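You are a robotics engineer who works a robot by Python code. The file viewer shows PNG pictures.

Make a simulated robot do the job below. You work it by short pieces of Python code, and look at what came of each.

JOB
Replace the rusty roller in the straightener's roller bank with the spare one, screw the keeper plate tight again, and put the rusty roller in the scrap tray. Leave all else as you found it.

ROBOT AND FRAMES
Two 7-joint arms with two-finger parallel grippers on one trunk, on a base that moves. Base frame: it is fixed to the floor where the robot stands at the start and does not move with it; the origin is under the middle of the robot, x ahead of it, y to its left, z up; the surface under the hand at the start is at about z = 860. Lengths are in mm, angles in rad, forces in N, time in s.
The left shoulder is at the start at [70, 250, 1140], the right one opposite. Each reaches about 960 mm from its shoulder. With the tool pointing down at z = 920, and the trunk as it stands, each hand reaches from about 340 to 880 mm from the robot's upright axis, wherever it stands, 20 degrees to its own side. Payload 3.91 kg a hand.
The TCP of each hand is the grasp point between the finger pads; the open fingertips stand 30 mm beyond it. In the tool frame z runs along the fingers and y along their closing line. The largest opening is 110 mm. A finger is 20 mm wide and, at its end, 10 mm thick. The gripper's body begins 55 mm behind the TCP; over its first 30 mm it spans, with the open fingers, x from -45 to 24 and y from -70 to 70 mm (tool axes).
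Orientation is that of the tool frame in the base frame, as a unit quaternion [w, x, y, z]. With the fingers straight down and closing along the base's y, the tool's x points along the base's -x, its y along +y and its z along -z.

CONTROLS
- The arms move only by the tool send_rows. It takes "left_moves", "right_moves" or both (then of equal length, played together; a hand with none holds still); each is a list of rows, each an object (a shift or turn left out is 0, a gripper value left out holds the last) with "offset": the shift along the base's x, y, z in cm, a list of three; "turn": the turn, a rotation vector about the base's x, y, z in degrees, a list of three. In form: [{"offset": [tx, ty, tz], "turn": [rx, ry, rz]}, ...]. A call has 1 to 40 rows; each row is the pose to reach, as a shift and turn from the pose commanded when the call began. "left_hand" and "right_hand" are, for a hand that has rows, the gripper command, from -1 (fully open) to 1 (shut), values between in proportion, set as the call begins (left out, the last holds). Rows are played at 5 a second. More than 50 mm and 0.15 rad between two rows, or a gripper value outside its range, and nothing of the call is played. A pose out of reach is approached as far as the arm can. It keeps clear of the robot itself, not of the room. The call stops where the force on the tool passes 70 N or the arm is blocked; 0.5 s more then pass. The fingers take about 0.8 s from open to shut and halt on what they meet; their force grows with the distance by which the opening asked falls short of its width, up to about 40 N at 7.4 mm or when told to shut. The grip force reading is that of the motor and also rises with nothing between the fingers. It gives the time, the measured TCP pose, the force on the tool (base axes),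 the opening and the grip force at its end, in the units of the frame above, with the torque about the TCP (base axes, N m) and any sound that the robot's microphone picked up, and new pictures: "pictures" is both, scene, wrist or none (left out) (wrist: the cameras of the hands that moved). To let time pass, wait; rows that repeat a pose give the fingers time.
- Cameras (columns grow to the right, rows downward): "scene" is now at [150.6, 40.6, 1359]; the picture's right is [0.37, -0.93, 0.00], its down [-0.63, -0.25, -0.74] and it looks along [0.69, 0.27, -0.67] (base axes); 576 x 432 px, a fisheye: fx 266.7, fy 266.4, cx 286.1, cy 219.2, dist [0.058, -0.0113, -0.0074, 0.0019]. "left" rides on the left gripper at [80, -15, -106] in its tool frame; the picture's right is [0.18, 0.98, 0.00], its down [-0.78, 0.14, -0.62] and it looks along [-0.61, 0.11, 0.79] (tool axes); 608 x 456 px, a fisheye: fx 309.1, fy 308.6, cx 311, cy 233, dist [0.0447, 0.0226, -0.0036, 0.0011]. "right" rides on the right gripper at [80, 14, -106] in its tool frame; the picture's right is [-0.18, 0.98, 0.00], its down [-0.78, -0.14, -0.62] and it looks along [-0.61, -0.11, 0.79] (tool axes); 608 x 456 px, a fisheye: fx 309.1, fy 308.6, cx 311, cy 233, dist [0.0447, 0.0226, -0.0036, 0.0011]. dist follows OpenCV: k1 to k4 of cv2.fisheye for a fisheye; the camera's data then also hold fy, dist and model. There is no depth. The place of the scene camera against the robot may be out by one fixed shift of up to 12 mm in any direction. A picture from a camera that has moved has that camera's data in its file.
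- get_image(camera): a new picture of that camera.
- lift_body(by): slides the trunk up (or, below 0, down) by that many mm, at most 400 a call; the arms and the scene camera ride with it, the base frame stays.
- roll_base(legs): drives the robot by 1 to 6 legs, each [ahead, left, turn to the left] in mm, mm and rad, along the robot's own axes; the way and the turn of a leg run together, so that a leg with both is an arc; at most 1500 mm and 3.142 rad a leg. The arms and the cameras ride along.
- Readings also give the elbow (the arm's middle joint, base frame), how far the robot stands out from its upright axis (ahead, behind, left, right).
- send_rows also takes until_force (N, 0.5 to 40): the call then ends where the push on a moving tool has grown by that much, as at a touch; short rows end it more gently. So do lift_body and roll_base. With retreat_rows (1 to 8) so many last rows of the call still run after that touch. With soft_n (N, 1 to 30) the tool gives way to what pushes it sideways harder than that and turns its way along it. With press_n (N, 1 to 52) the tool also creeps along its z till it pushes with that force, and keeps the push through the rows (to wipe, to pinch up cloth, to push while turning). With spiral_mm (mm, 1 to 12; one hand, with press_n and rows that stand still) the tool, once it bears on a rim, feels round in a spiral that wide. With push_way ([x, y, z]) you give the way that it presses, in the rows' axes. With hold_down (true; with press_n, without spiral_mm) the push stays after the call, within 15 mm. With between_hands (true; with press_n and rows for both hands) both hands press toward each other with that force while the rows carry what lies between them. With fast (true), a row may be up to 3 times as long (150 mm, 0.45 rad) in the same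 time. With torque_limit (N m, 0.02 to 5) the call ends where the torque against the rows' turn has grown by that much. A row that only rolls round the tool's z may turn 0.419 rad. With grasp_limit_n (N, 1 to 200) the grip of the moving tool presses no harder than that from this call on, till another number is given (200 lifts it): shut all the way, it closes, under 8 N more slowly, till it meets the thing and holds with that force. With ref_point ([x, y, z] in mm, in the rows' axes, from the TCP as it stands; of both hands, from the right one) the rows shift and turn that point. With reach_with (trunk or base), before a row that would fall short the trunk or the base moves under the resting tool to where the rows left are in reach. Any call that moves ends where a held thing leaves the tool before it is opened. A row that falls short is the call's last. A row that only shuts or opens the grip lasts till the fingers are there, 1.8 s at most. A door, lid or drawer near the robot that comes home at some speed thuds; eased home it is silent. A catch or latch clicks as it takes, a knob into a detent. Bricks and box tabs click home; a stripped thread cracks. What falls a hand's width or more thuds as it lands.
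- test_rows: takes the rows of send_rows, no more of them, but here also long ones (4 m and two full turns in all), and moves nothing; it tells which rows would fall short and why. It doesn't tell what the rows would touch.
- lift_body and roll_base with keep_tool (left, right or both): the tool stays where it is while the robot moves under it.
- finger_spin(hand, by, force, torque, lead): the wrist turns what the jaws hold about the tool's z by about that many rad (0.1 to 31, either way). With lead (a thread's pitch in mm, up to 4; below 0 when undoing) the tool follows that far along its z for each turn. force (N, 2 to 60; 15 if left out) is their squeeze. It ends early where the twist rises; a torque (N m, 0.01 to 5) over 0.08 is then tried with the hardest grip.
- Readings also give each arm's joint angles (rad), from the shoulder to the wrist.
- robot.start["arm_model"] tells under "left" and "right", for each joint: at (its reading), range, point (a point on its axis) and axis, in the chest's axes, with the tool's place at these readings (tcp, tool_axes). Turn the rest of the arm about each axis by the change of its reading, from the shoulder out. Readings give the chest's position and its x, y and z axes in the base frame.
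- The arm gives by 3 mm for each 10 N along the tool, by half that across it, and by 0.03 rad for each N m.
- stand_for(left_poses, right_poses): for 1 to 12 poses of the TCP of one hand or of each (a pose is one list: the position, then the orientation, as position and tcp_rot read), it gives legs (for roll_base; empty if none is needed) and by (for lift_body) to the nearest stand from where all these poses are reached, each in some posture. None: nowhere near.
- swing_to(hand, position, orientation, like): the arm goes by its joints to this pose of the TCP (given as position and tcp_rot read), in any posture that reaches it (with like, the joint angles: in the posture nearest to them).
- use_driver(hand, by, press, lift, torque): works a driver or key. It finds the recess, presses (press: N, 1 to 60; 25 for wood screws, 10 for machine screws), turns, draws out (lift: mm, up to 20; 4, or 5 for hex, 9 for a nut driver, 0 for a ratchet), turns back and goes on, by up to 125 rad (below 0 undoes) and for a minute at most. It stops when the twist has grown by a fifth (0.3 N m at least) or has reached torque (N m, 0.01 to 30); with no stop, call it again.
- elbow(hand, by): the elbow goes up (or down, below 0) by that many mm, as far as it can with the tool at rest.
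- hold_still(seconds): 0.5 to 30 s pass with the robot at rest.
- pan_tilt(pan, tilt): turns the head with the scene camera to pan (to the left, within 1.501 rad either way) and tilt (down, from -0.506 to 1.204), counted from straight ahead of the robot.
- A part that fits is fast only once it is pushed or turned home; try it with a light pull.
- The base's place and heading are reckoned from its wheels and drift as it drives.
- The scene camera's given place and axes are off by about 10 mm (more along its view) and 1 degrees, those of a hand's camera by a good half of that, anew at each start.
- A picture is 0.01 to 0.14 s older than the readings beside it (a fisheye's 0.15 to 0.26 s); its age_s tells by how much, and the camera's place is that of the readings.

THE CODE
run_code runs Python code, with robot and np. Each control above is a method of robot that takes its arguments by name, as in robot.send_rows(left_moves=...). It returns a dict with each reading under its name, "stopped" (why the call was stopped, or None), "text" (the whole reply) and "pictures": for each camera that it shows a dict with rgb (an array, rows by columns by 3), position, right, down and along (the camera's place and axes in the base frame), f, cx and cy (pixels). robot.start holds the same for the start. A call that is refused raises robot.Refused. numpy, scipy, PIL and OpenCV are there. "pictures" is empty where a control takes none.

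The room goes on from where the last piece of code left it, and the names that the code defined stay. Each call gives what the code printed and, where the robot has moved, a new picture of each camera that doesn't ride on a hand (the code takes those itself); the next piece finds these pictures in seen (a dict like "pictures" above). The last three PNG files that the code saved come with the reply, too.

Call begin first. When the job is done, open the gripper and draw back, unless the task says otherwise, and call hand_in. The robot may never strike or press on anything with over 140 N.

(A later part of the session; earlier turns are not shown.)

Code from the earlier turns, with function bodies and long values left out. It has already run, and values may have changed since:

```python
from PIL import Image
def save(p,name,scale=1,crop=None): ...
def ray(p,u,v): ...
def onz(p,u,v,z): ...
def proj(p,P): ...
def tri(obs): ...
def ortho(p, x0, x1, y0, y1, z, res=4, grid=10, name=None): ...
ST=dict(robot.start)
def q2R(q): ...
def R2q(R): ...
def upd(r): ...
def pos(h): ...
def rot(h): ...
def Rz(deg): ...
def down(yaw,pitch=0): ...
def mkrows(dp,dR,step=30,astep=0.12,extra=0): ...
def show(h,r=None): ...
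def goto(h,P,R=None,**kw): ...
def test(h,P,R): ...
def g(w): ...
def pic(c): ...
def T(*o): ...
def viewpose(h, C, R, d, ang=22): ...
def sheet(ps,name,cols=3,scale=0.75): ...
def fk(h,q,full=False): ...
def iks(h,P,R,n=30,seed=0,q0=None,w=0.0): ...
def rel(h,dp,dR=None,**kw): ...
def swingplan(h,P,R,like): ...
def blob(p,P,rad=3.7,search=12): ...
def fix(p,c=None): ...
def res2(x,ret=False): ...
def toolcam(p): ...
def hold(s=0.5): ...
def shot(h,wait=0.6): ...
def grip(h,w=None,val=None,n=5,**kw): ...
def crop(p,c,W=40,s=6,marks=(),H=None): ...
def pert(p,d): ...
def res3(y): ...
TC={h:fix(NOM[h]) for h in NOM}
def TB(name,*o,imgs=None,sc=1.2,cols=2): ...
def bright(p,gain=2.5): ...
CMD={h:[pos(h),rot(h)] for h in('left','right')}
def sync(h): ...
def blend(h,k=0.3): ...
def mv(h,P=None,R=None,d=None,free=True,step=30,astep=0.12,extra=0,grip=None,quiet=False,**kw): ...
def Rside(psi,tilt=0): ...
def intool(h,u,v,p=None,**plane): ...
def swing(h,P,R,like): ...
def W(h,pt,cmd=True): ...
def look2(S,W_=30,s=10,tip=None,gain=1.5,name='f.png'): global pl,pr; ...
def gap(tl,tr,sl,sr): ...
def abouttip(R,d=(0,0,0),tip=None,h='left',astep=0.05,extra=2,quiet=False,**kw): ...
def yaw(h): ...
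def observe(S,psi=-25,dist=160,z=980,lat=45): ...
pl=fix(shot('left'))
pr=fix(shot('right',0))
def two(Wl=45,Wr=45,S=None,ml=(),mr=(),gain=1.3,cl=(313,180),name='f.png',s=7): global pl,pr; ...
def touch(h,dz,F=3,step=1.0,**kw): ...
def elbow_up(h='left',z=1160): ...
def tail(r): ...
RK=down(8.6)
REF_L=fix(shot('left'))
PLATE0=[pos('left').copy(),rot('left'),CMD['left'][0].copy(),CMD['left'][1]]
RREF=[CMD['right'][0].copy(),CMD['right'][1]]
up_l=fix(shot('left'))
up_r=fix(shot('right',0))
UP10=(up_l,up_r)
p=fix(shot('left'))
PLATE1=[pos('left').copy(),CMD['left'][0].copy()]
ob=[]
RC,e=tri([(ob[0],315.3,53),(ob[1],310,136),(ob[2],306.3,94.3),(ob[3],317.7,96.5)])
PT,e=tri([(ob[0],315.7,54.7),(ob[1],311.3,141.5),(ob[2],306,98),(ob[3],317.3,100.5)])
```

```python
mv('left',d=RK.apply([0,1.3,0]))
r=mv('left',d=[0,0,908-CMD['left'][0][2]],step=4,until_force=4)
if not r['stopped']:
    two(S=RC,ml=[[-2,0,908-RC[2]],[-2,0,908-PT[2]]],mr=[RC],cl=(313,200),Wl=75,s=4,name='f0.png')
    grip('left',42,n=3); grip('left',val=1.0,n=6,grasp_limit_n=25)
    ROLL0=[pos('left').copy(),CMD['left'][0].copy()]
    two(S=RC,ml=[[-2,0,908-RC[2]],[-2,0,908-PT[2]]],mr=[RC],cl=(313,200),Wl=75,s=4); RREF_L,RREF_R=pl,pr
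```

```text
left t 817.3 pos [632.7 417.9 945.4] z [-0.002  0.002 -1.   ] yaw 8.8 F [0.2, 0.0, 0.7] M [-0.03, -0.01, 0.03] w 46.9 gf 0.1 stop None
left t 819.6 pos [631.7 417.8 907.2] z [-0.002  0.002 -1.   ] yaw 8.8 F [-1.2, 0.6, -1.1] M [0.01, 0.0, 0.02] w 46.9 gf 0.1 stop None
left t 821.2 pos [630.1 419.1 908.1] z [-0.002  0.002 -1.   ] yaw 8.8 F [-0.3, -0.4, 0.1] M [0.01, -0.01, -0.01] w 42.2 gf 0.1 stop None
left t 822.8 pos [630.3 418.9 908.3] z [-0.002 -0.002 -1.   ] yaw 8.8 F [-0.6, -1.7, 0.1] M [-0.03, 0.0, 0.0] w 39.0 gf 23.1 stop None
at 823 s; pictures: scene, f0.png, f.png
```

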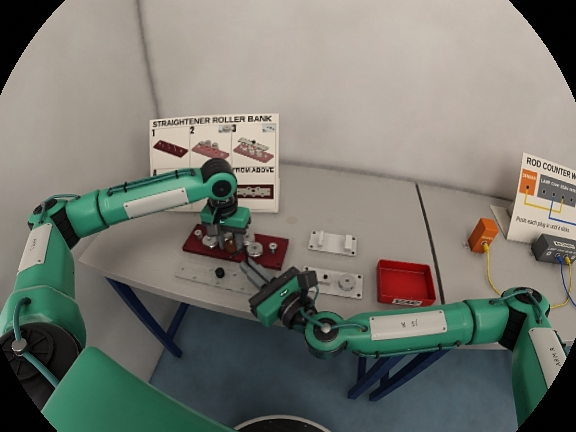

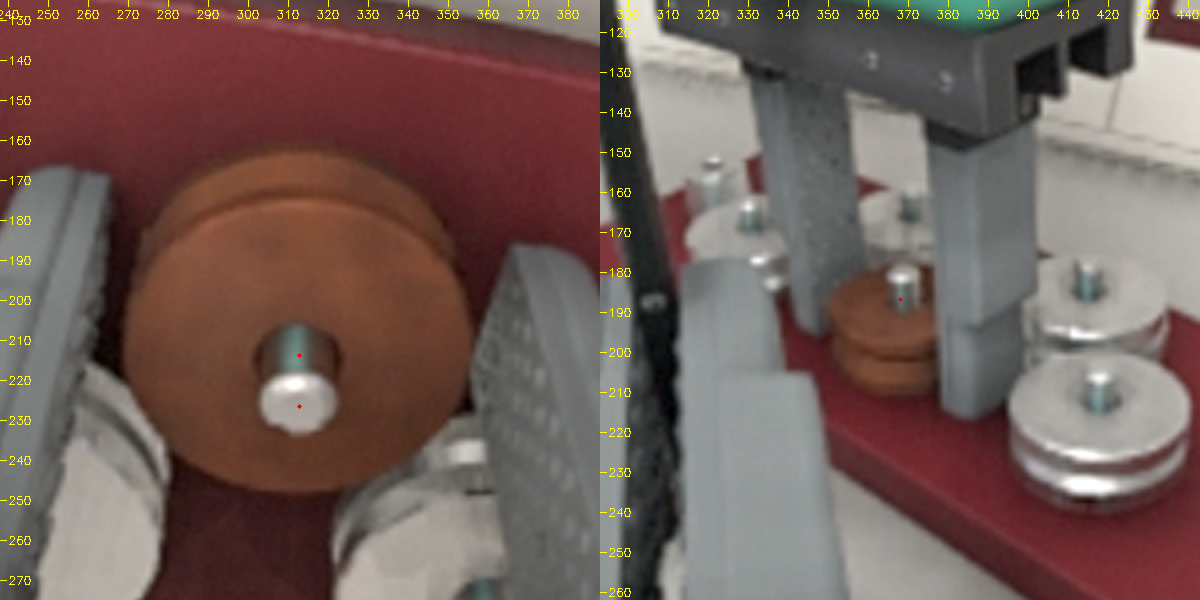

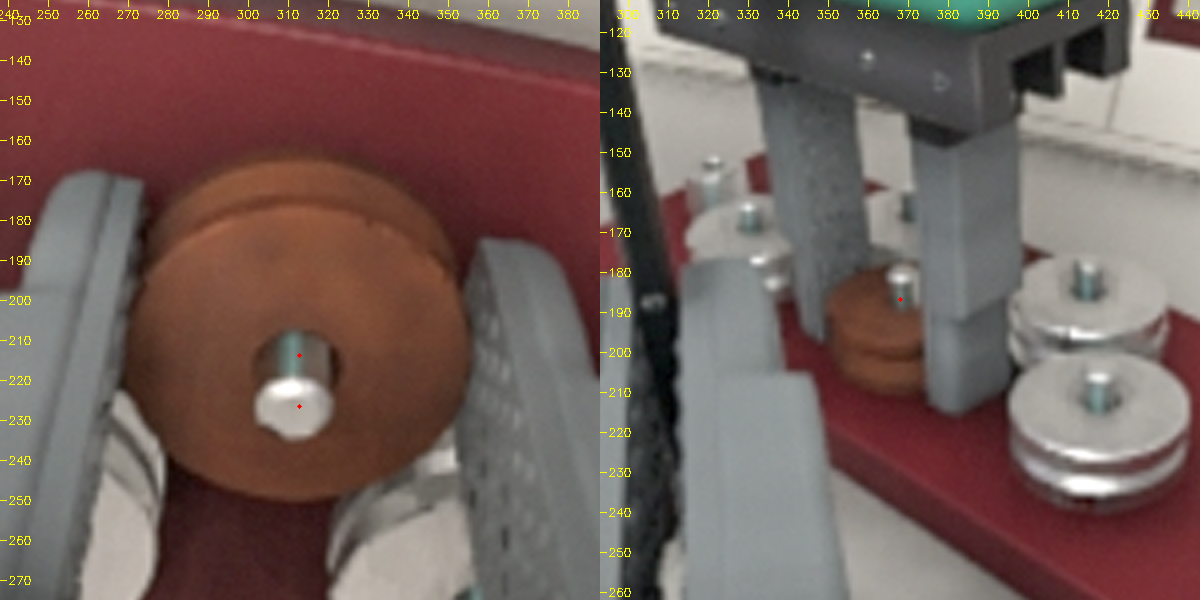

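```python
mv('left',d=[0,-0.4,0],free=False,quiet=True)
for k in range(4):
    r=mv('left',d=[0,0,8],step=2,extra=1,free=False)
    if ST['left_ft_force'][2]<-10: raise RuntimeError('stuck')
two(S=RC,ml=[],mr=[RC],cl=(313,180),Wl=75,s=4,name='f0.png')
mv('left',d=[0,0,55])
mv('right',[470,-90,1000]); print(ST['right_joint angles'],ST['right_elbow'])
mv('left',[650,200,1000],RK); elbow_up(z=1150)
mv('left',[672,-30,990],RK); print(ST['left_joint angles'],ST['left_elbow'])
p=fix(shot('left')); ortho(p,580,760,-130,80,893,res=4,grid=10,name='o1.png')
```

```text
left t 824.8 pos [631.3 418.3 914. ] z [-0.002 -0.002 -1.   ] yaw 8.8 F [-1.6, 1.2, -2.0] M [0.03, 0.04, -0.03] w 39.0 gf 22.9 stop None
left t 825.9 pos [630.8 418.6 922.1] z [-0.004  0.002 -1.   ] yaw 8.7 F [-4.6, 0.4, -2.9] M [0.0, 0.07, 0.0] w 39.0 gf 23.4 stop None
left t 827.1 pos [632.3 417.  931.4] z [-0.     0.002 -1.   ] yaw 8.9 F [-0.9, -0.1, -1.7] M [-0.01, 0.01, -0.02] w 39.0 gf 22.9 stop None
left t 828.2 pos [631.7 418.3 938.5] z [-0.     0.002 -1.   ] yaw 8.9 F [1.6, -0.5, -1.6] M [0.0, 0.04, 0.02] w 39.0 gf 22.9 stop None
left t 829.6 pos [631.6 418.8 994.3] z [-0.     0.002 -1.   ] yaw 8.9 F [-0.1, 0.0, -0.8] M [0.02, -0.01, -0.04] w 39.0 gf 23.4 stop None
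right t 832.7 pos [472.4 -89.7 998. ] z [ 0.425  0.905 -0.004] yaw -102.6 F [0.2, 1.0, -0.3] M [-0.01, 0.01, -0.03] w 4.2 gf 39.4 stop None
[1.107, 1.44, -1.792, 2.456, -2.171, -0.36, 0.002] [228.2, -565.5, 1140.7]
left t 835.4 pos [649.5 198.8 999.7] z [ 0.    -0.004 -1.   ] yaw 8.4 F [-0.9, 0.9, -1.7] M [0.02, 0.03, 0.01] w 39.0 gf 23.0 stop None
elbow [506.1, 539.3, 1140.6] [1.452, 0.613, -1.389, 1.864, 1.508, -1.702, 1.389]
left t 838.4 pos [672.8 -27.5 991.7] z [ 0.004  0.002 -1.   ] yaw 8.4 F [0.6, 0.3, -1.3] M [0.0, -0.03, -0.02] w 39.0 gf 23.5 stop None
[1.484, 0.052, -1.44, 1.412, 1.457, -1.679, 1.501] [569.3, 329.8, 1142.4]
at 839 s; pictures: scene, f0.png, o1.png
```

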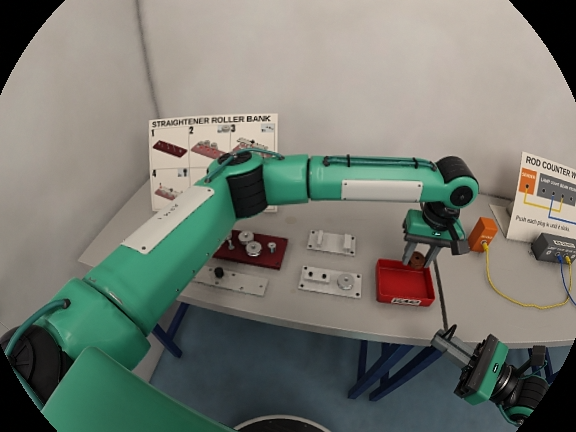

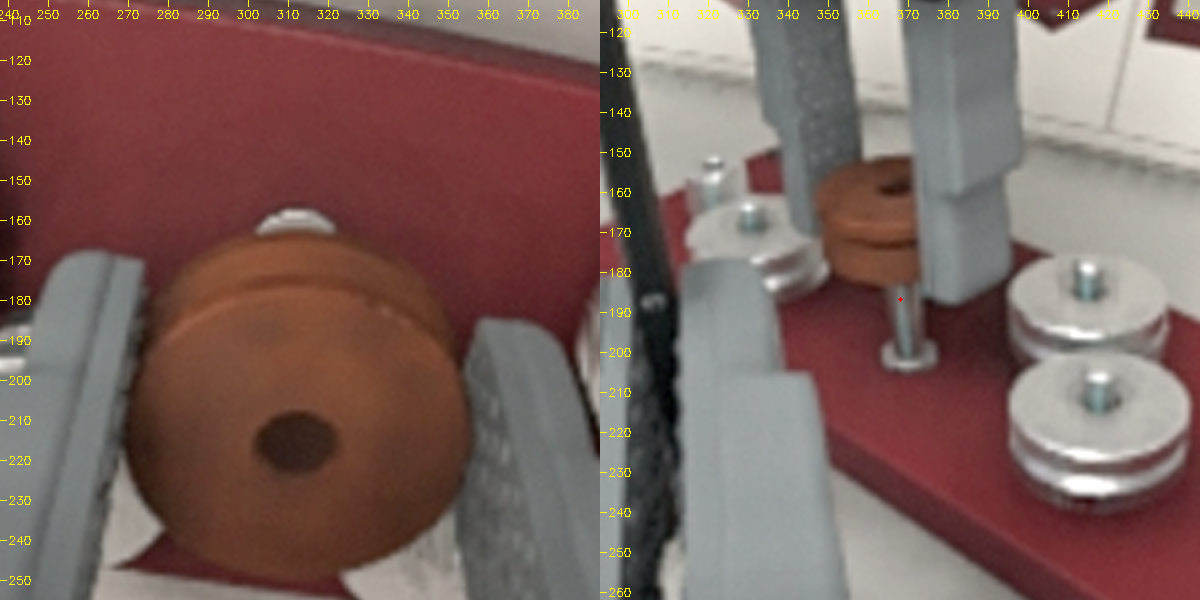

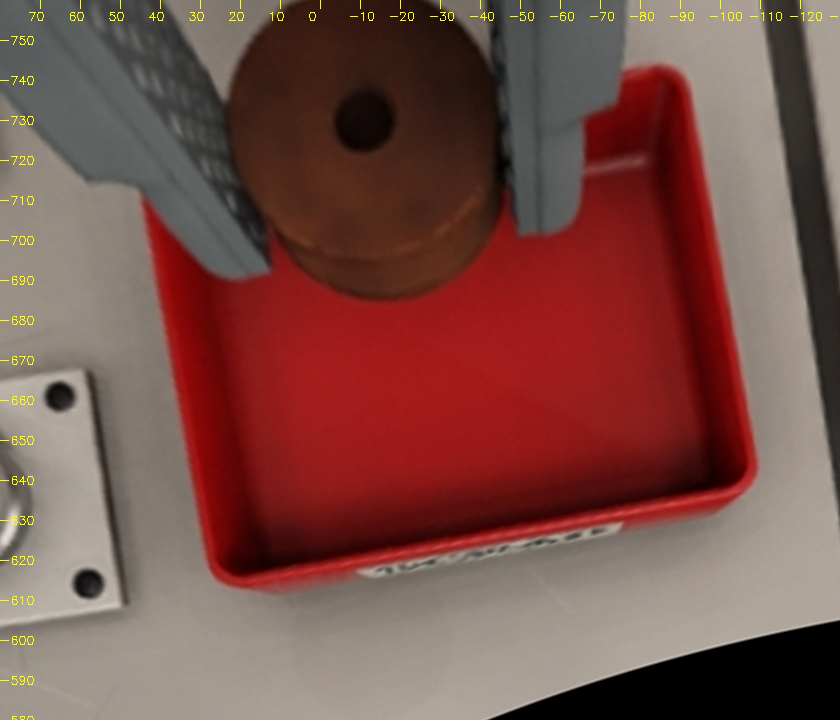

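```python
mv('left',[675,-32,910],step=15,until_force=5)
r=touch('left',22,F=4,step=1.5)
if r['stopped']:
    mv('left',d=[0,0,-0.5],extra=2,free=False)
    grip('left',50,n=5)
    mv('left',d=[0,0,30],step=8); mv('left',d=[0,0,55])
    p=fix(shot('left')); save(p,'l.png',1.5)
```

```text
left t 843.0 pos [675.7 -31.8 909. ] z [ 0.002  0.002 -1.   ] yaw 8.4 F [0.6, -0.4, -1.9] M [-0.03, 0.0, 0.06] w 39.0 gf 23.4 stop None
left t 846.4 pos [676.4 -32.5 893.3] z [ 0.004  0.002 -1.   ] yaw 8.4 F [0.0, -0.1, 0.6] M [0.04, -0.04, 0.02] w 39.0 gf 23.4 stop stopped in row 14 (left hand): the force on the tool changed by as much as was asked; the commanded pose now lies on the row's line, as far along as the tool got
left t 847.1 pos [676.4 -32.5 893.3] z [ 0.004  0.002 -1.   ] yaw 8.4 F [0.5, 1.0, -0.2] M [-0.02, 0.02, 0.0] w 39.0 gf 23.3 stop None
left t 848.5 pos [676.9 -32.5 893.3] z [-0.     0.002 -1.   ] yaw 8.4 F [-0.2, 0.8, 3.5] M [-0.05, 0.01, 0.05] w 50.0 gf 0.0 stop None
left t 849.8 pos [674.1 -32.2 922.9] z [ 0.002  0.004 -1.   ] yaw 8.4 F [0.2, 0.4, -0.6] M [-0.02, 0.03, 0.01] w 50.0 gf 0.0 stop None
left t 850.7 pos [676.1 -31.2 977.3] z [ 0.002  0.002 -1.   ] yaw 8.4 F [-0.2, -0.7, 0.6] M [-0.03, 0.0, 0.04] w 50.0 gf 0.0 stop None
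at 851 s; pictures: scene, l.png
```

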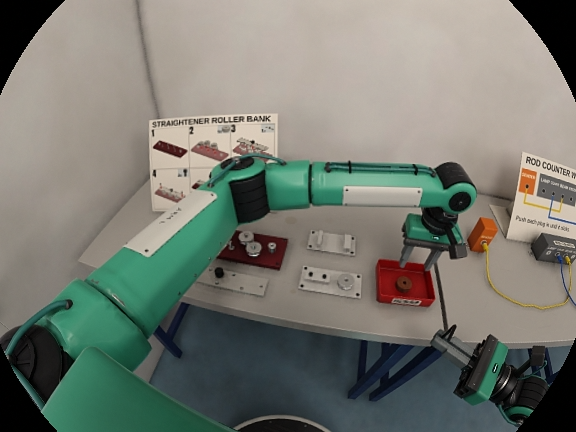

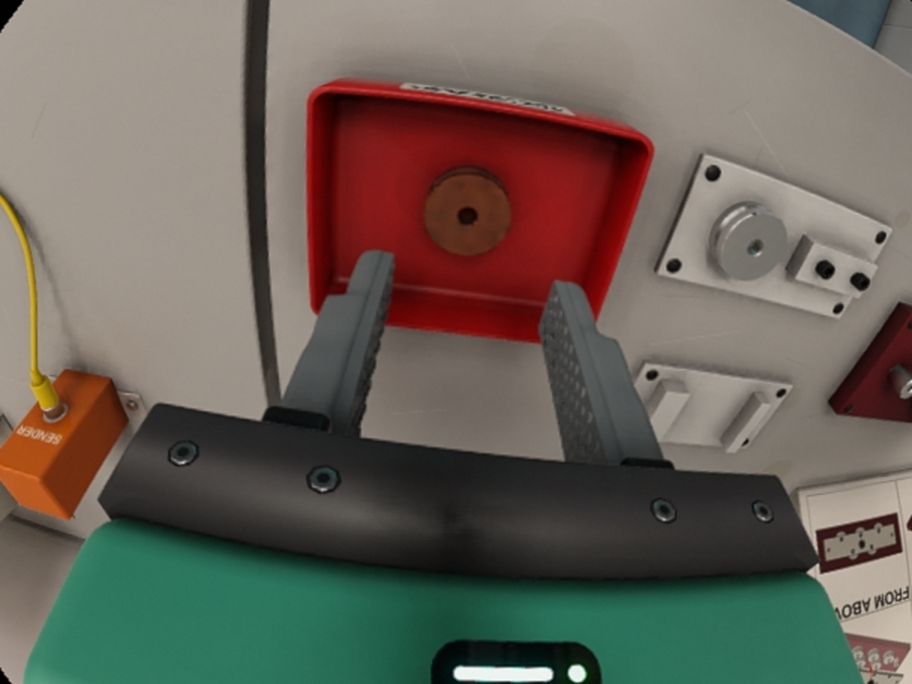

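```python
SP=np.array([637.8,110,882.5])
mv('left',[635.5,110.5,975],RK,grip=g(47))
mv('left',[635.5,110.5,930],RK,step=12)
pl=fix(shot('left'))
zt=pos('left')[2]-SP[2]
Image.fromarray(crop(bright(pl,1.2),(313,180),80,6,[proj(TC['left'],[-2.5+20*np.cos(a),20*np.sin(a),zt]) for a in np.arange(0,6.28,0.39)]+[proj(TC['left'],[-2.5,0,zt])])).save('f.png')
```

```text
left t 852.7 pos [634.9 111.4 973.1] z [-0.002 -0.004 -1.   ] yaw 8.8 F [0.6, 0.6, -0.4] M [0.03, 0.01, -0.03] w 47.2 gf 0.0 stop None
left t 854.0 pos [635.1 108.8 930.3] z [-0.006 -0.002 -1.   ] yaw 8.8 F [0.8, 0.3, -0.3] M [-0.02, 0.02, 0.02] w 47.2 gf 0.1 stop None
at 855 s; pictures: scene, f.png
```

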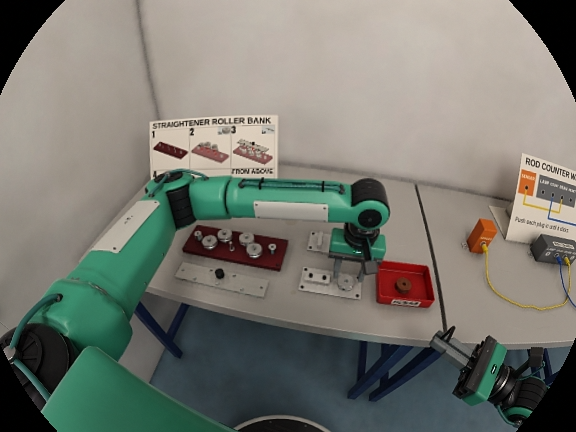

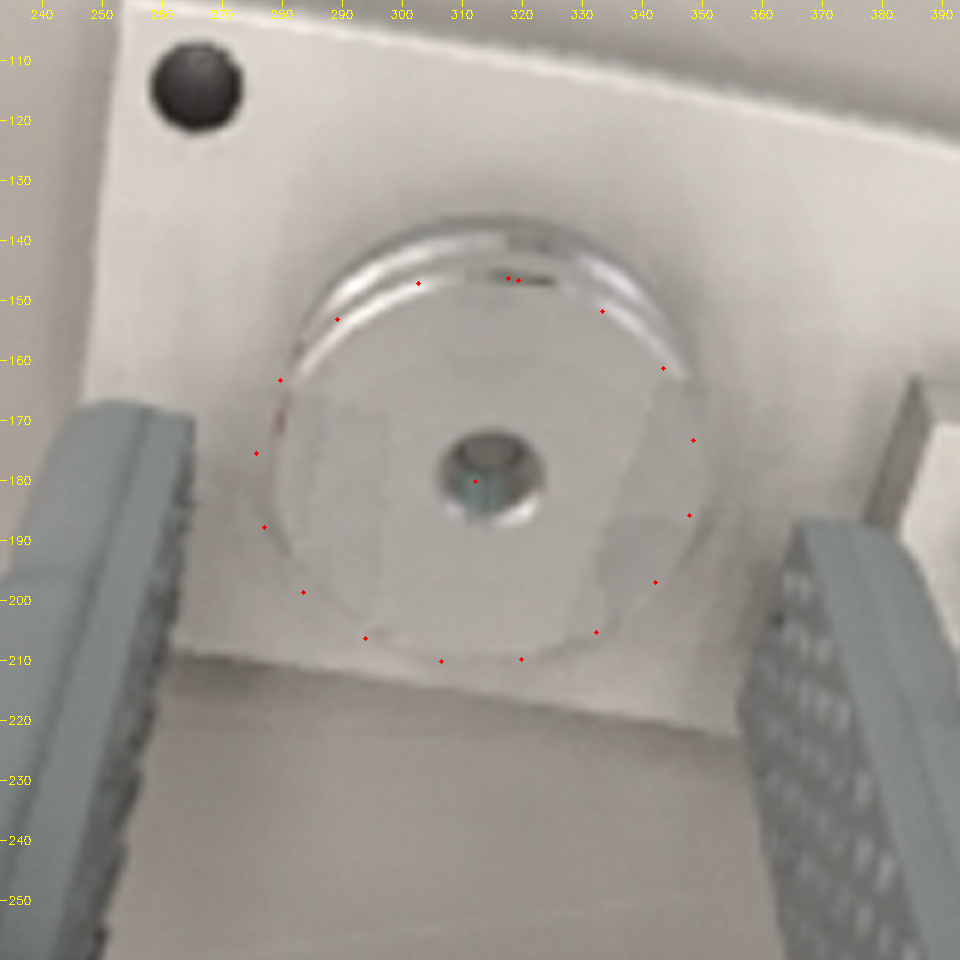

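```python
mv('left',d=RK.apply([0.3,1.3,0]),quiet=True)
r=mv('left',d=[0,0,899-CMD['left'][0][2]],step=4,until_force=4)
assert not r['stopped']
grip('left',42,n=3); grip('left',val=1.0,n=6,grasp_limit_n=30)
a=fix(shot('left'))
for k in range(3):
    r=mv('left',d=[0,0,8],step=2,extra=1,free=False)
    if ST['left_ft_force'][2]<-10: raise RuntimeError('stuck')
mv('left',d=[0,0,50])
b=fix(shot('left'))
sheet([crop(bright(p,1.2),(313,200),75,4) for p in(a,b)],'f.png',2,1)
```

```text
left t 857.1 pos [634.9 110.9 898.9] z [-0.006 -0.002 -1.   ] yaw 8.8 F [0.1, -0.5, 0.6] M [0.01, 0.0, 0.04] w 47.2 gf 0.0 stop None
left t 858.1 pos [634.  110.5 900.1] z [-0.006 -0.    -1.   ] yaw 8.8 F [0.5, 0.2, 0.5] M [0.0, 0.02, 0.01] w 42.0 gf 0.0 stop None
left t 859.7 pos [634.2 110.3 900.2] z [-0.002  0.002 -1.   ] yaw 8.9 F [-0.5, 0.6, 0.0] M [0.01, 0.02, 0.0] w 39.1 gf 27.6 stop None
left t 861.5 pos [635.6 110.7 907.7] z [-0.002  0.002 -1.   ] yaw 9.1 F [-0.2, 0.2, -1.9] M [0.01, 0.0, 0.04] w 39.1 gf 28.3 stop None
left t 862.7 pos [634.2 110.2 916.7] z [-0.002  0.002 -1.   ] yaw 8.9 F [-0.8, 0.8, -1.6] M [-0.03, -0.01, -0.03] w 39.1 gf 27.7 stop None
left t 863.9 pos [635.2 111.  924.2] z [-0.002  0.002 -1.   ] yaw 8.9 F [0.6, -0.2, -1.6] M [0.05, 0.03, 0.03] w 39.1 gf 27.7 stop None
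left t 864.8 pos [635.9 112.1 973.8] z [-0.002  0.002 -1.   ] yaw 8.9 F [0.7, 1.3, -1.6] M [-0.01, 0.01, -0.02] w 39.1 gf 27.0 stop None
at 865 s; pictures: scene, f.png
```

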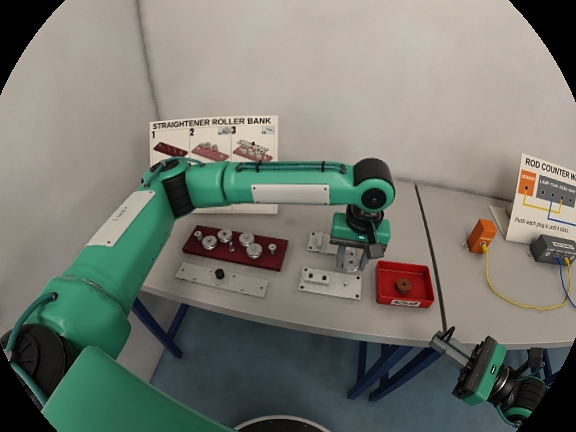

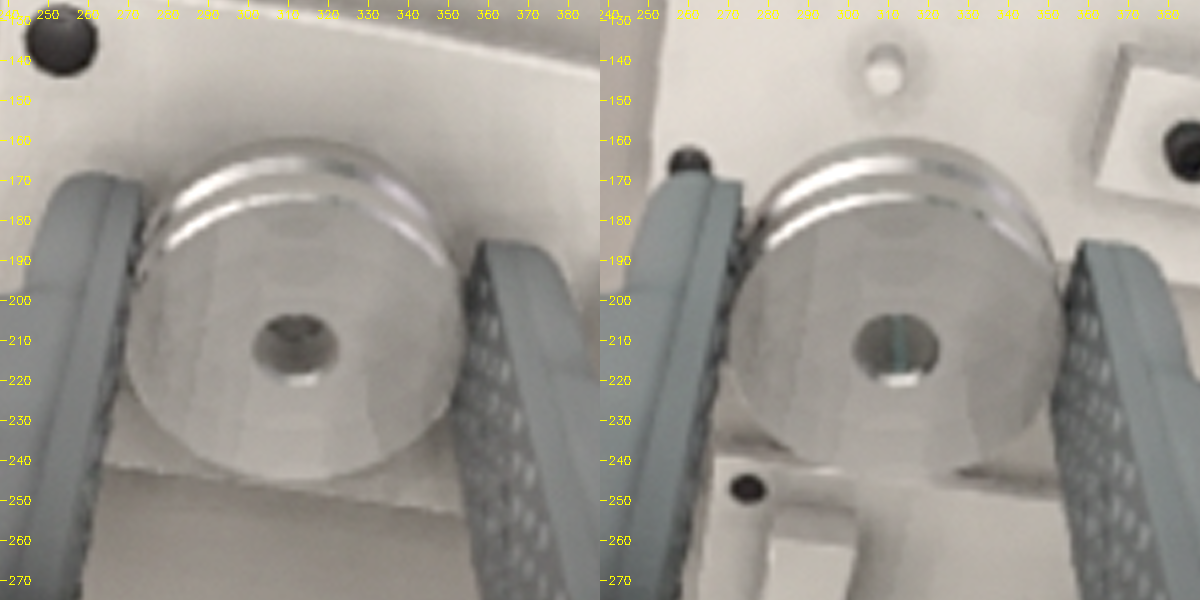

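```python
BORE=intool('left',312,212.3,z=17.6); print(BORE)
BB=BORE+[0,0,16]
mv('left',[632,418,1000],RK); elbow_up(z=1150)
observe([633,418,890],z=1000,dist=160); observe([633,418,890],z=965,dist=160); print(ST['right_joint angles'],ST['right_elbow'])
mv('left',PT+[0,0,52]-RK.apply(BB),RK)
two(S=PT,ml=[BB+[0,0,52],BB+[0,0,78]],mr=[PT],cl=(313,160),Wl=50,s=6)
```

```text
[-2.14776006 -0.26870024 17.6       ]
left t 868.4 pos [630.4 419.8 999.1] z [-0.002 -0.    -1.   ] yaw 8.4 F [0.1, 0.0, -1.2] M [-0.02, 0.0, -0.01] w 39.1 gf 28.1 stop None
elbow [366.3, 677.4, 1151.0] [1.414, 1.114, -1.342, 1.951, 1.538, -1.677, 0.981]
right t 871.6 pos [525.7 291.4 999.4] z [ 0.424  0.906 -0.003] yaw -76.0 F [-0.3, -0.3, 0.3] M [0.01, -0.01, -0.01] w 4.2 gf 40.0 stop None
right t 872.6 pos [525.1 292.  964.1] z [ 0.426  0.905 -0.003] yaw -84.2 F [0.7, 0.4, 1.0] M [-0.01, -0.01, 0.03] w 4.2 gf 40.1 stop None
[1.19, 0.206, -1.84, 1.997, -0.639, -0.75, -1.368] [531.9, -236.3, 1028.1]
left t 873.8 pos [630.4 417.7 985.1] z [-0.002 -0.    -1.   ] yaw 8.4 F [0.4, 0.1, -0.7] M [-0.02, -0.02, -0.01] w 39.1 gf 27.8 stop None
at 874 s; pictures: scene, f.png
```

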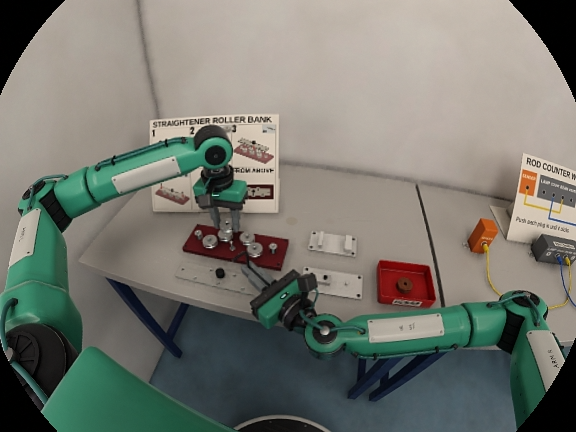

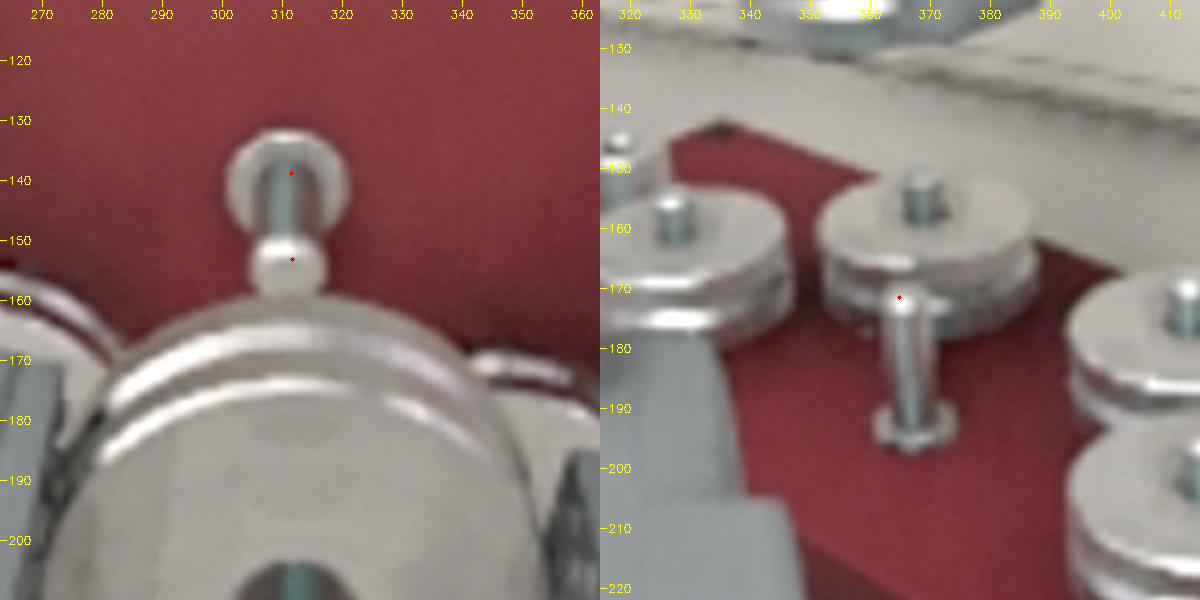

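```python
e=intool('left',311,155,z=pos('left')[2]-PT[2])-BB; print(e)
mv('left',d=RK.apply([e[0],e[1],0])+[0,0,939-CMD['left'][0][2]],step=8,extra=2)
two(S=PT,ml=[],mr=[PT],cl=(313,180),Wl=50,s=6,name='f0.png')
r=touch('left',14,F=3)
two(S=PT,ml=[],mr=[PT],cl=(313,200),Wl=50,s=6)
```

```text
[-0.61370535 -0.30341331 50.16450581]
left t 876.3 pos [631.6 418.3 940.4] z [-0.002 -0.    -1.   ] yaw 8.4 F [0.2, -0.5, -2.2] M [0.01, 0.01, -0.01] w 39.1 gf 27.8 stop None
left t 879.0 pos [633.  417.3 936.3] z [-0.002 -0.    -1.   ] yaw 8.4 F [-0.4, 0.8, 0.0] M [0.02, 0.0, -0.03] w 39.1 gf 28.1 stop stopped in row 8 (left hand): the force on the tool changed by as much as was asked; the commanded pose now lies on the row's line, as far along as the tool got
at 880 s; pictures: scene, f0.png, f.png
```

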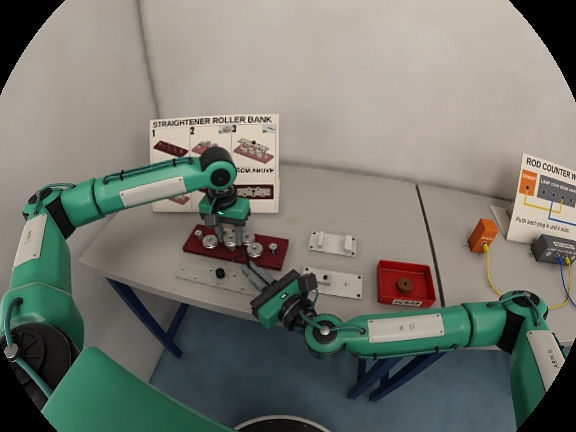

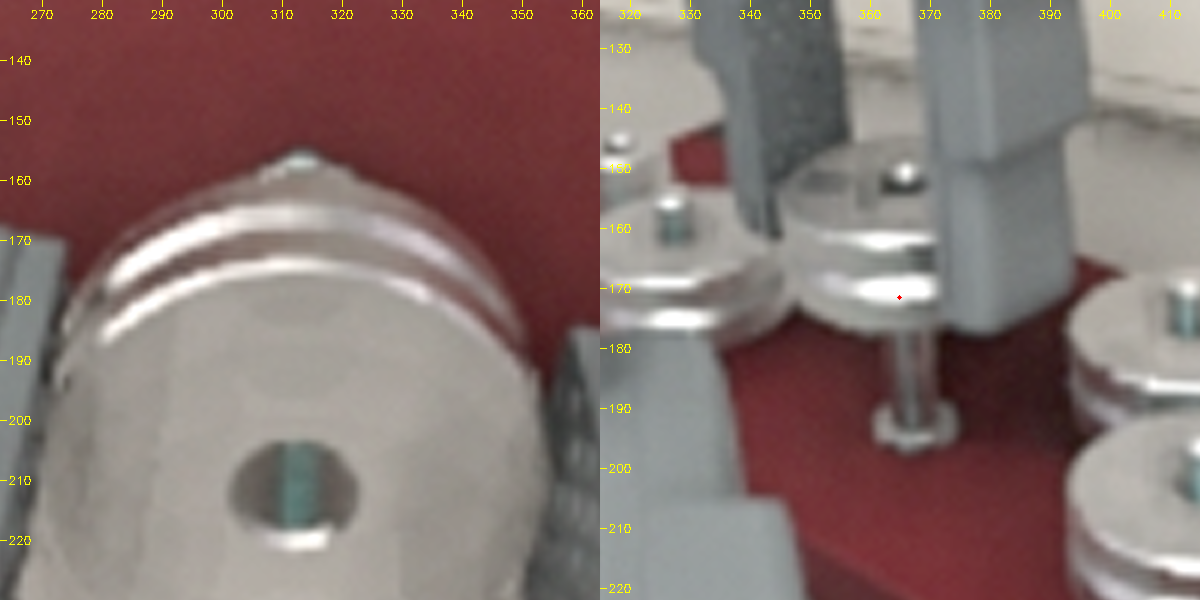

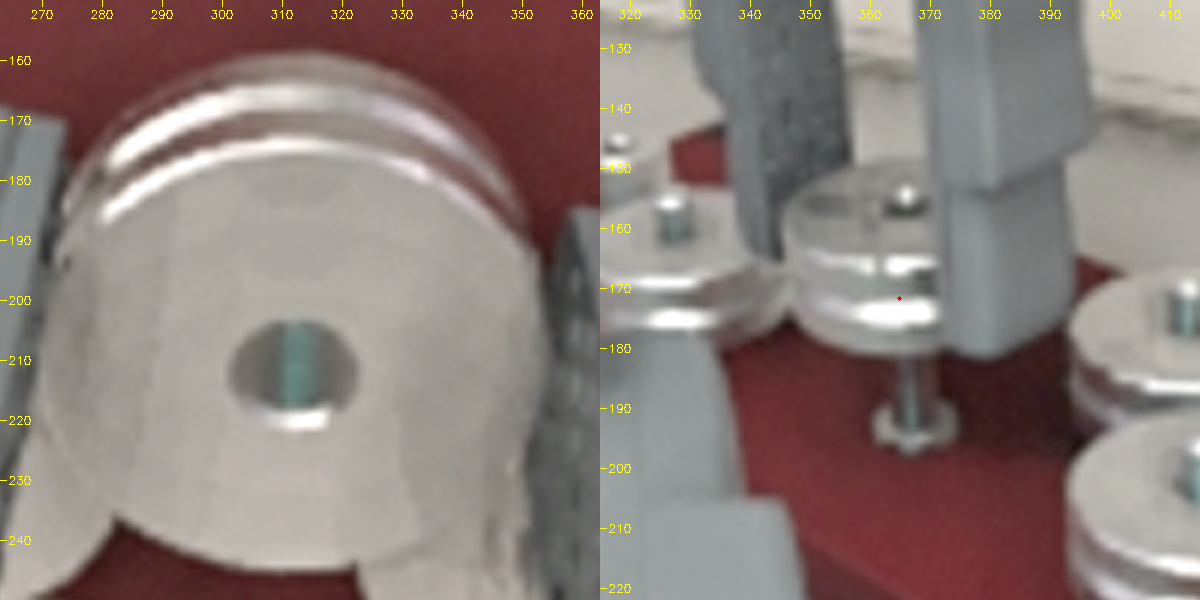

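```python
mv('left',d=[-1.3,0.6,0.8],extra=2)
z0=pos('left')[2]
r=touch('left',12,F=4)
print(z0-pos('left')[2])
two(S=PT,ml=[],mr=[PT],cl=(313,200),Wl=50,s=6)
```

```text
left t 880.2 pos [630.4 418.  934.9] z [-0.002 -0.    -1.   ] yaw 8.4 F [0.7, 0.1, -1.4] M [0.03, -0.02, 0.0] w 39.1 gf 28.1 stop None
left t 882.9 pos [630.7 417.6 925.1] z [-0.004  0.002 -1.   ] yaw 8.4 F [-1.8, 1.5, -1.1] M [0.05, 0.07, 0.0] w 39.1 gf 28.0 stop None
9.799999999999955
at 884 s; pictures: scene, f.png
```

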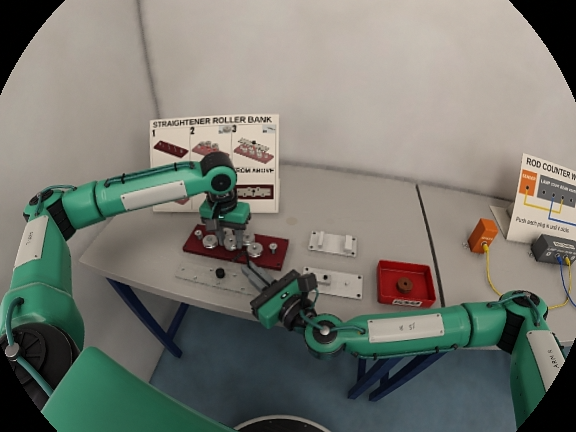

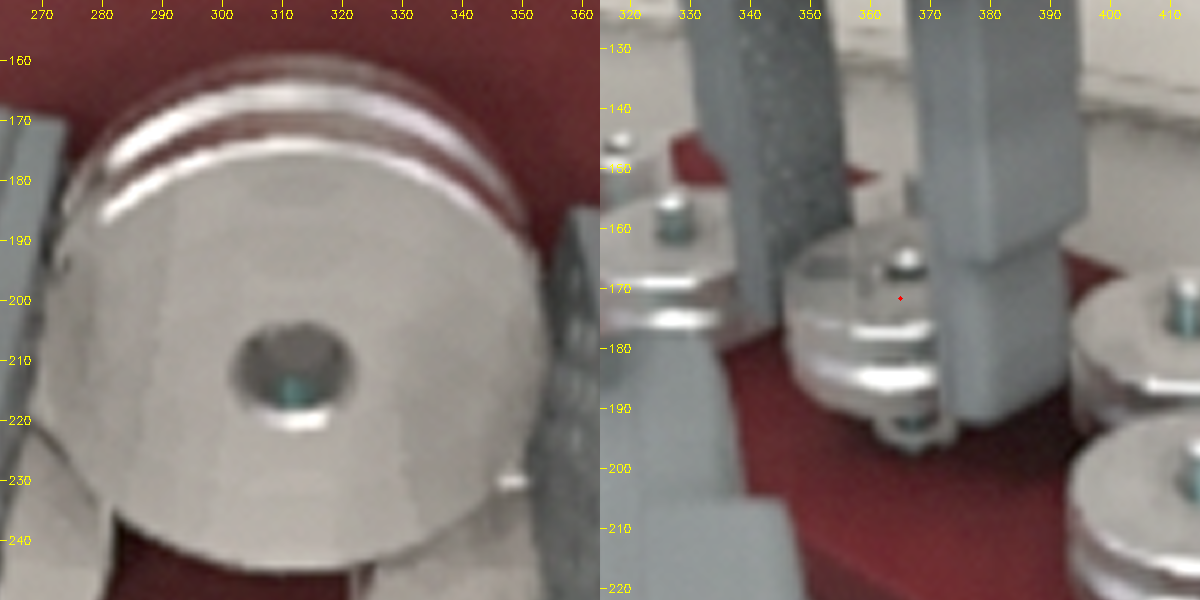

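```python
mv('left',d=[-0.4,0.3,0],free=False,quiet=True)
r=touch('left',21,F=6,step=1.5)
two(S=PT,ml=[],mr=[PT],cl=(313,200),Wl=50,s=6)
```

```text
left t 887.1 pos [630.1 418.8 911.6] z [ 0.  0. -1.] yaw 8.4 F [2.3, 1.8, 0.1] M [0.0, 0.0, 0.04] w 39.1 gf 27.8 stop stopped in row 12 (left hand): the force on the tool changed by as much as was asked; the commanded pose now lies on the row's line, as far along as the tool got
at 888 s; pictures: scene, f.png
```

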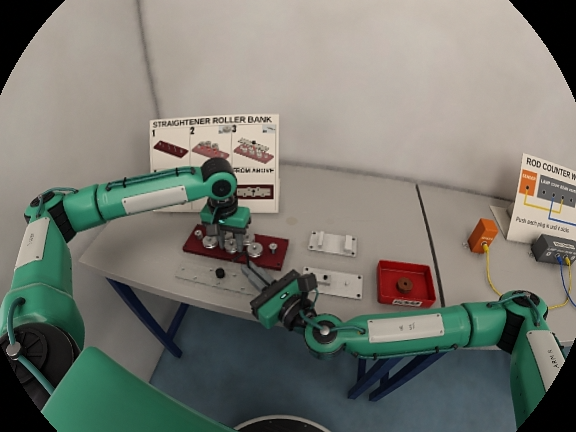

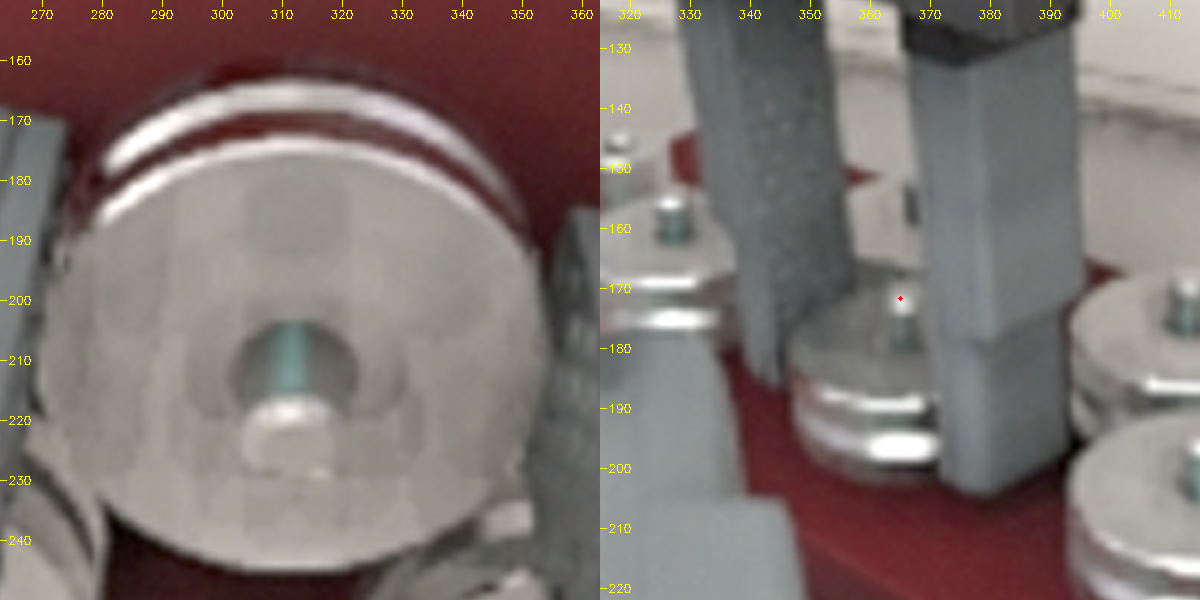

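```python
grip('left',46,n=5)
mv('left',d=[0,0,30],step=6); mv('left',d=[0,0,40])
a=fix(shot('left')); b=fix(shot('right',0))
mv('right',[500,110,985])
mv('left',[PLATE1[1][0],PLATE1[1][1],975],RK,grip=g(36))
mv('left',[PLATE1[1][0],PLATE1[1][1],930],RK,step=15)
r=mv('left',[PLATE1[1][0],PLATE1[1][1],898.3],RK,step=4,until_force=4)
c=fix(shot('left'))
sheet([crop(bright(a,1.2),(313,130),130,2.5 and 3,H=90),crop(bright(b,1.2),(370,180),130,3,H=90),crop(c,(313,180),130,3,H=90),crop(REF_L,(313,180),130,3,H=90)],'f.png',2,1)
```

```text
left t 889.0 pos [629.7 418.6 911.2] z [-0.004 -0.    -1.   ] yaw 8.4 F [0.2, -0.4, 0.3] M [-0.01, 0.01, 0.03] w 46.3 gf 0.1 stop None
left t 890.4 pos [629.4 417.5 940.5] z [-0.002 -0.002 -1.   ] yaw 8.4 F [-0.2, -0.2, 0.5] M [0.0, 0.0, 0.0] w 46.3 gf 0.0 stop None
left t 891.1 pos [631.9 419.2 982. ] z [-0.002 -0.    -1.   ] yaw 8.4 F [-0.4, -0.2, 0.5] M [0.02, -0.01, -0.03] w 46.3 gf 0.0 stop None
right t 893.5 pos [499.9 109.4 985.2] z [ 0.424  0.906 -0.003] yaw -76.0 F [-0.1, -1.1, 0.2] M [0.03, 0.0, 0.0] w 4.2 gf 40.3 stop None
left t 895.2 pos [545.5 403.4 974.4] z [ 0.004  0.004 -1.   ] yaw 8.9 F [0.4, 0.7, 0.0] M [-0.01, -0.03, 0.0] w 35.9 gf 0.0 stop None
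left t 896.3 pos [545.2 404.4 929.8] z [ 0.004  0.004 -1.   ] yaw 8.9 F [0.1, 0.5, 0.1] M [-0.03, 0.0, -0.01] w 35.9 gf 0.1 stop None
left t 898.2 pos [544.8 403.3 898. ] z [ 0.002  0.002 -1.   ] yaw 8.5 F [0.1, 0.6, 0.0] M [-0.01, 0.0, 0.02] w 35.9 gf 0.1 stop None
at 899 s; pictures: scene, f.png
```

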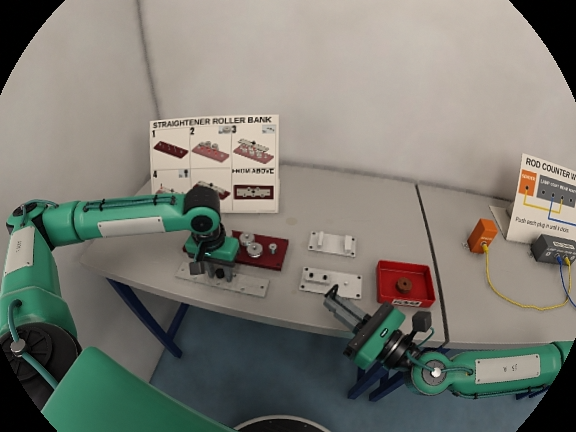

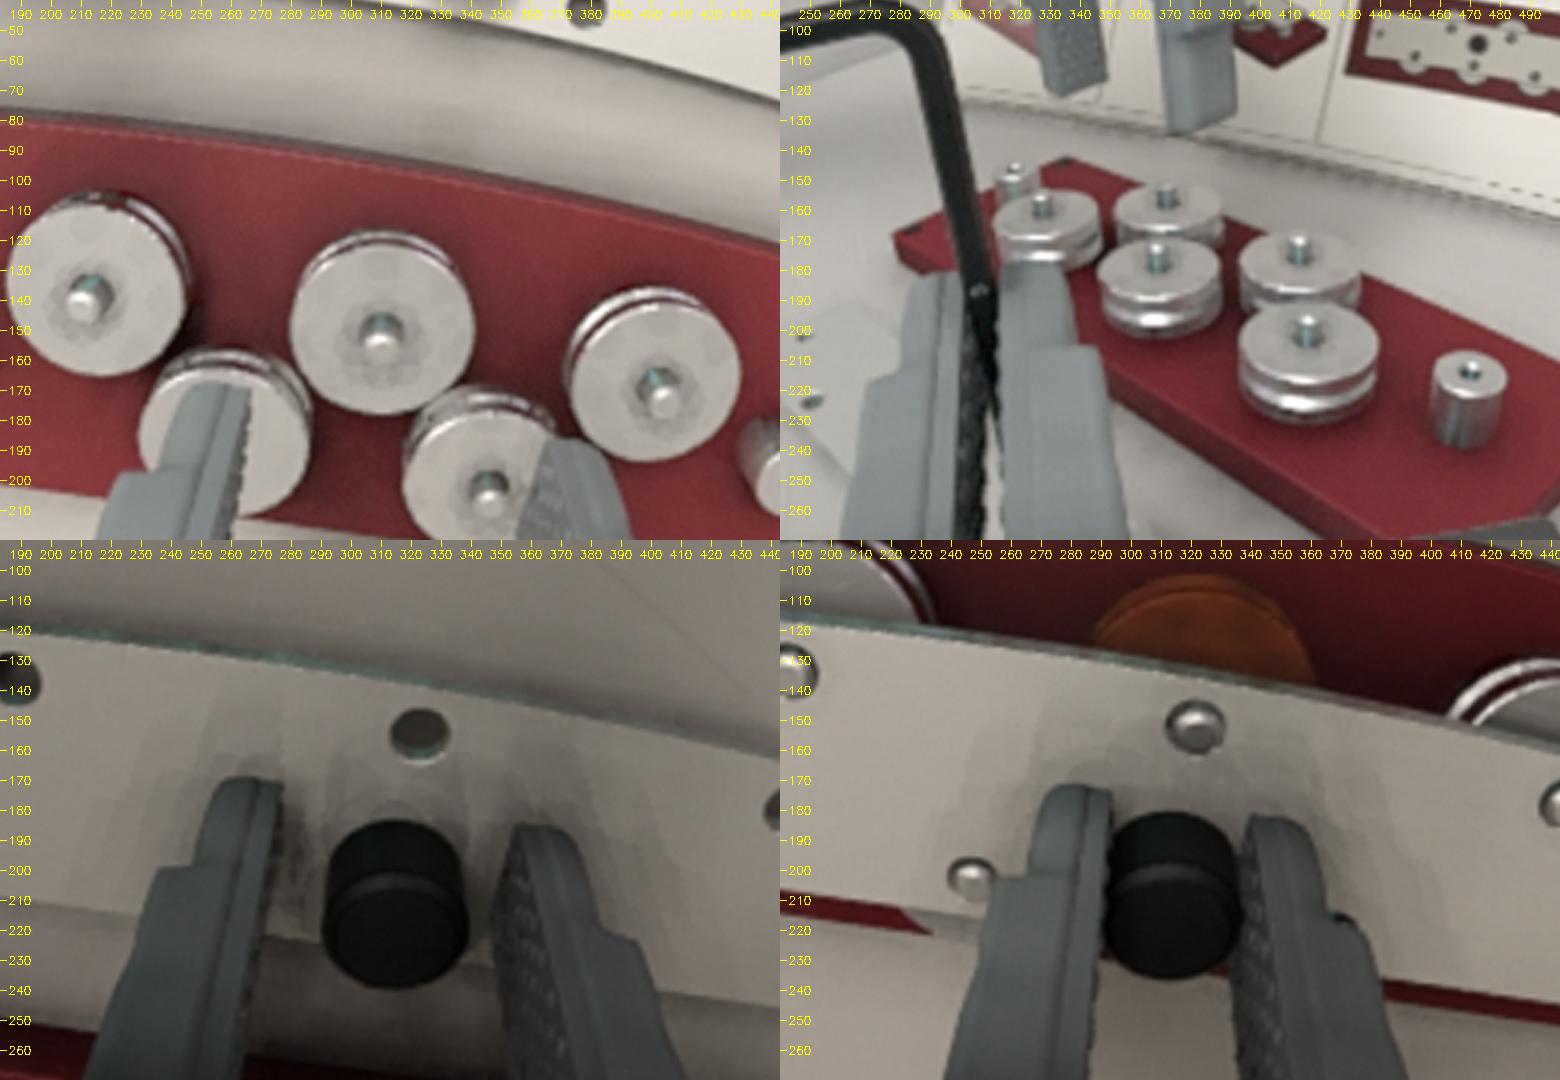

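```python
mv('left',d=RK.apply([-1.2,0.6,0])+[0,0,0.3],grip=g(24),extra=3)
grip('left',val=1.0,n=6,grasp_limit_n=200)
mv('left',d=[0,0,12],step=4); mv('left',d=[0,0,55],step=15)
mv('left',[654,421,966],PLATE0[3],step=20)
mv('right',*RREF)
mv('left',[654,421,944],PLATE0[3],step=6,extra=2)
a=fix(shot('left')); b=fix(shot('right',0))
sheet([crop(a,(310,160),200,3,H=90),crop(UP10[0],(310,160),200,3,H=90)],'f.png',1,1)
sheet([crop(bright(b,1.3),(390,195),100,6,H=55),crop(bright(UP10[1],1.3),(390,195),100,6,H=55)],'f2.png',1,1)
```

```text
left t 899.7 pos [546.  404.3 899.3] z [ 0.  0. -1.] yaw 8.5 F [0.0, -0.1, -0.2] M [-0.02, 0.01, 0.02] w 24.0 gf 0.0 stop None
left t 901.3 pos [546.3 404.  899.2] z [ 0.  0. -1.] yaw 8.6 F [-0.5, 0.0, 0.2] M [0.17, -0.01, 0.01] w 20.5 gf 40.4 stop None
left t 902.3 pos [546.3 404.6 911.1] z [ 0.  0. -1.] yaw 8.5 F [0.6, 0.7, -1.1] M [-0.02, -0.03, -0.01] w 20.5 gf 39.7 stop None
left t 903.6 pos [546.4 403.8 964.8] z [ 0.  0. -1.] yaw 8.5 F [-0.1, -0.5, -2.7] M [0.0, -0.02, 0.03] w 20.5 gf 39.4 stop None
left t 905.4 pos [654.2 420.4 966.1] z [-0.004 -0.002 -1.   ] yaw 8.8 F [0.1, -1.0, -2.3] M [-0.02, -0.04, -0.02] w 20.5 gf 39.5 stop None
right t 907.4 pos [542.3 289.2 975.1] z [ 0.424  0.906 -0.003] yaw -76.0 F [0.2, 0.5, -0.5] M [0.03, 0.03, 0.01] w 4.2 gf 39.7 stop None
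left t 909.3 pos [654.8 421.3 944.9] z [-0.006 -0.002 -1.   ] yaw 8.8 F [0.0, -0.2, -1.9] M [0.0, 0.01, -0.01] w 20.5 gf 40.1 stop None
at 910 s; pictures: scene, f.png, f2.png
```

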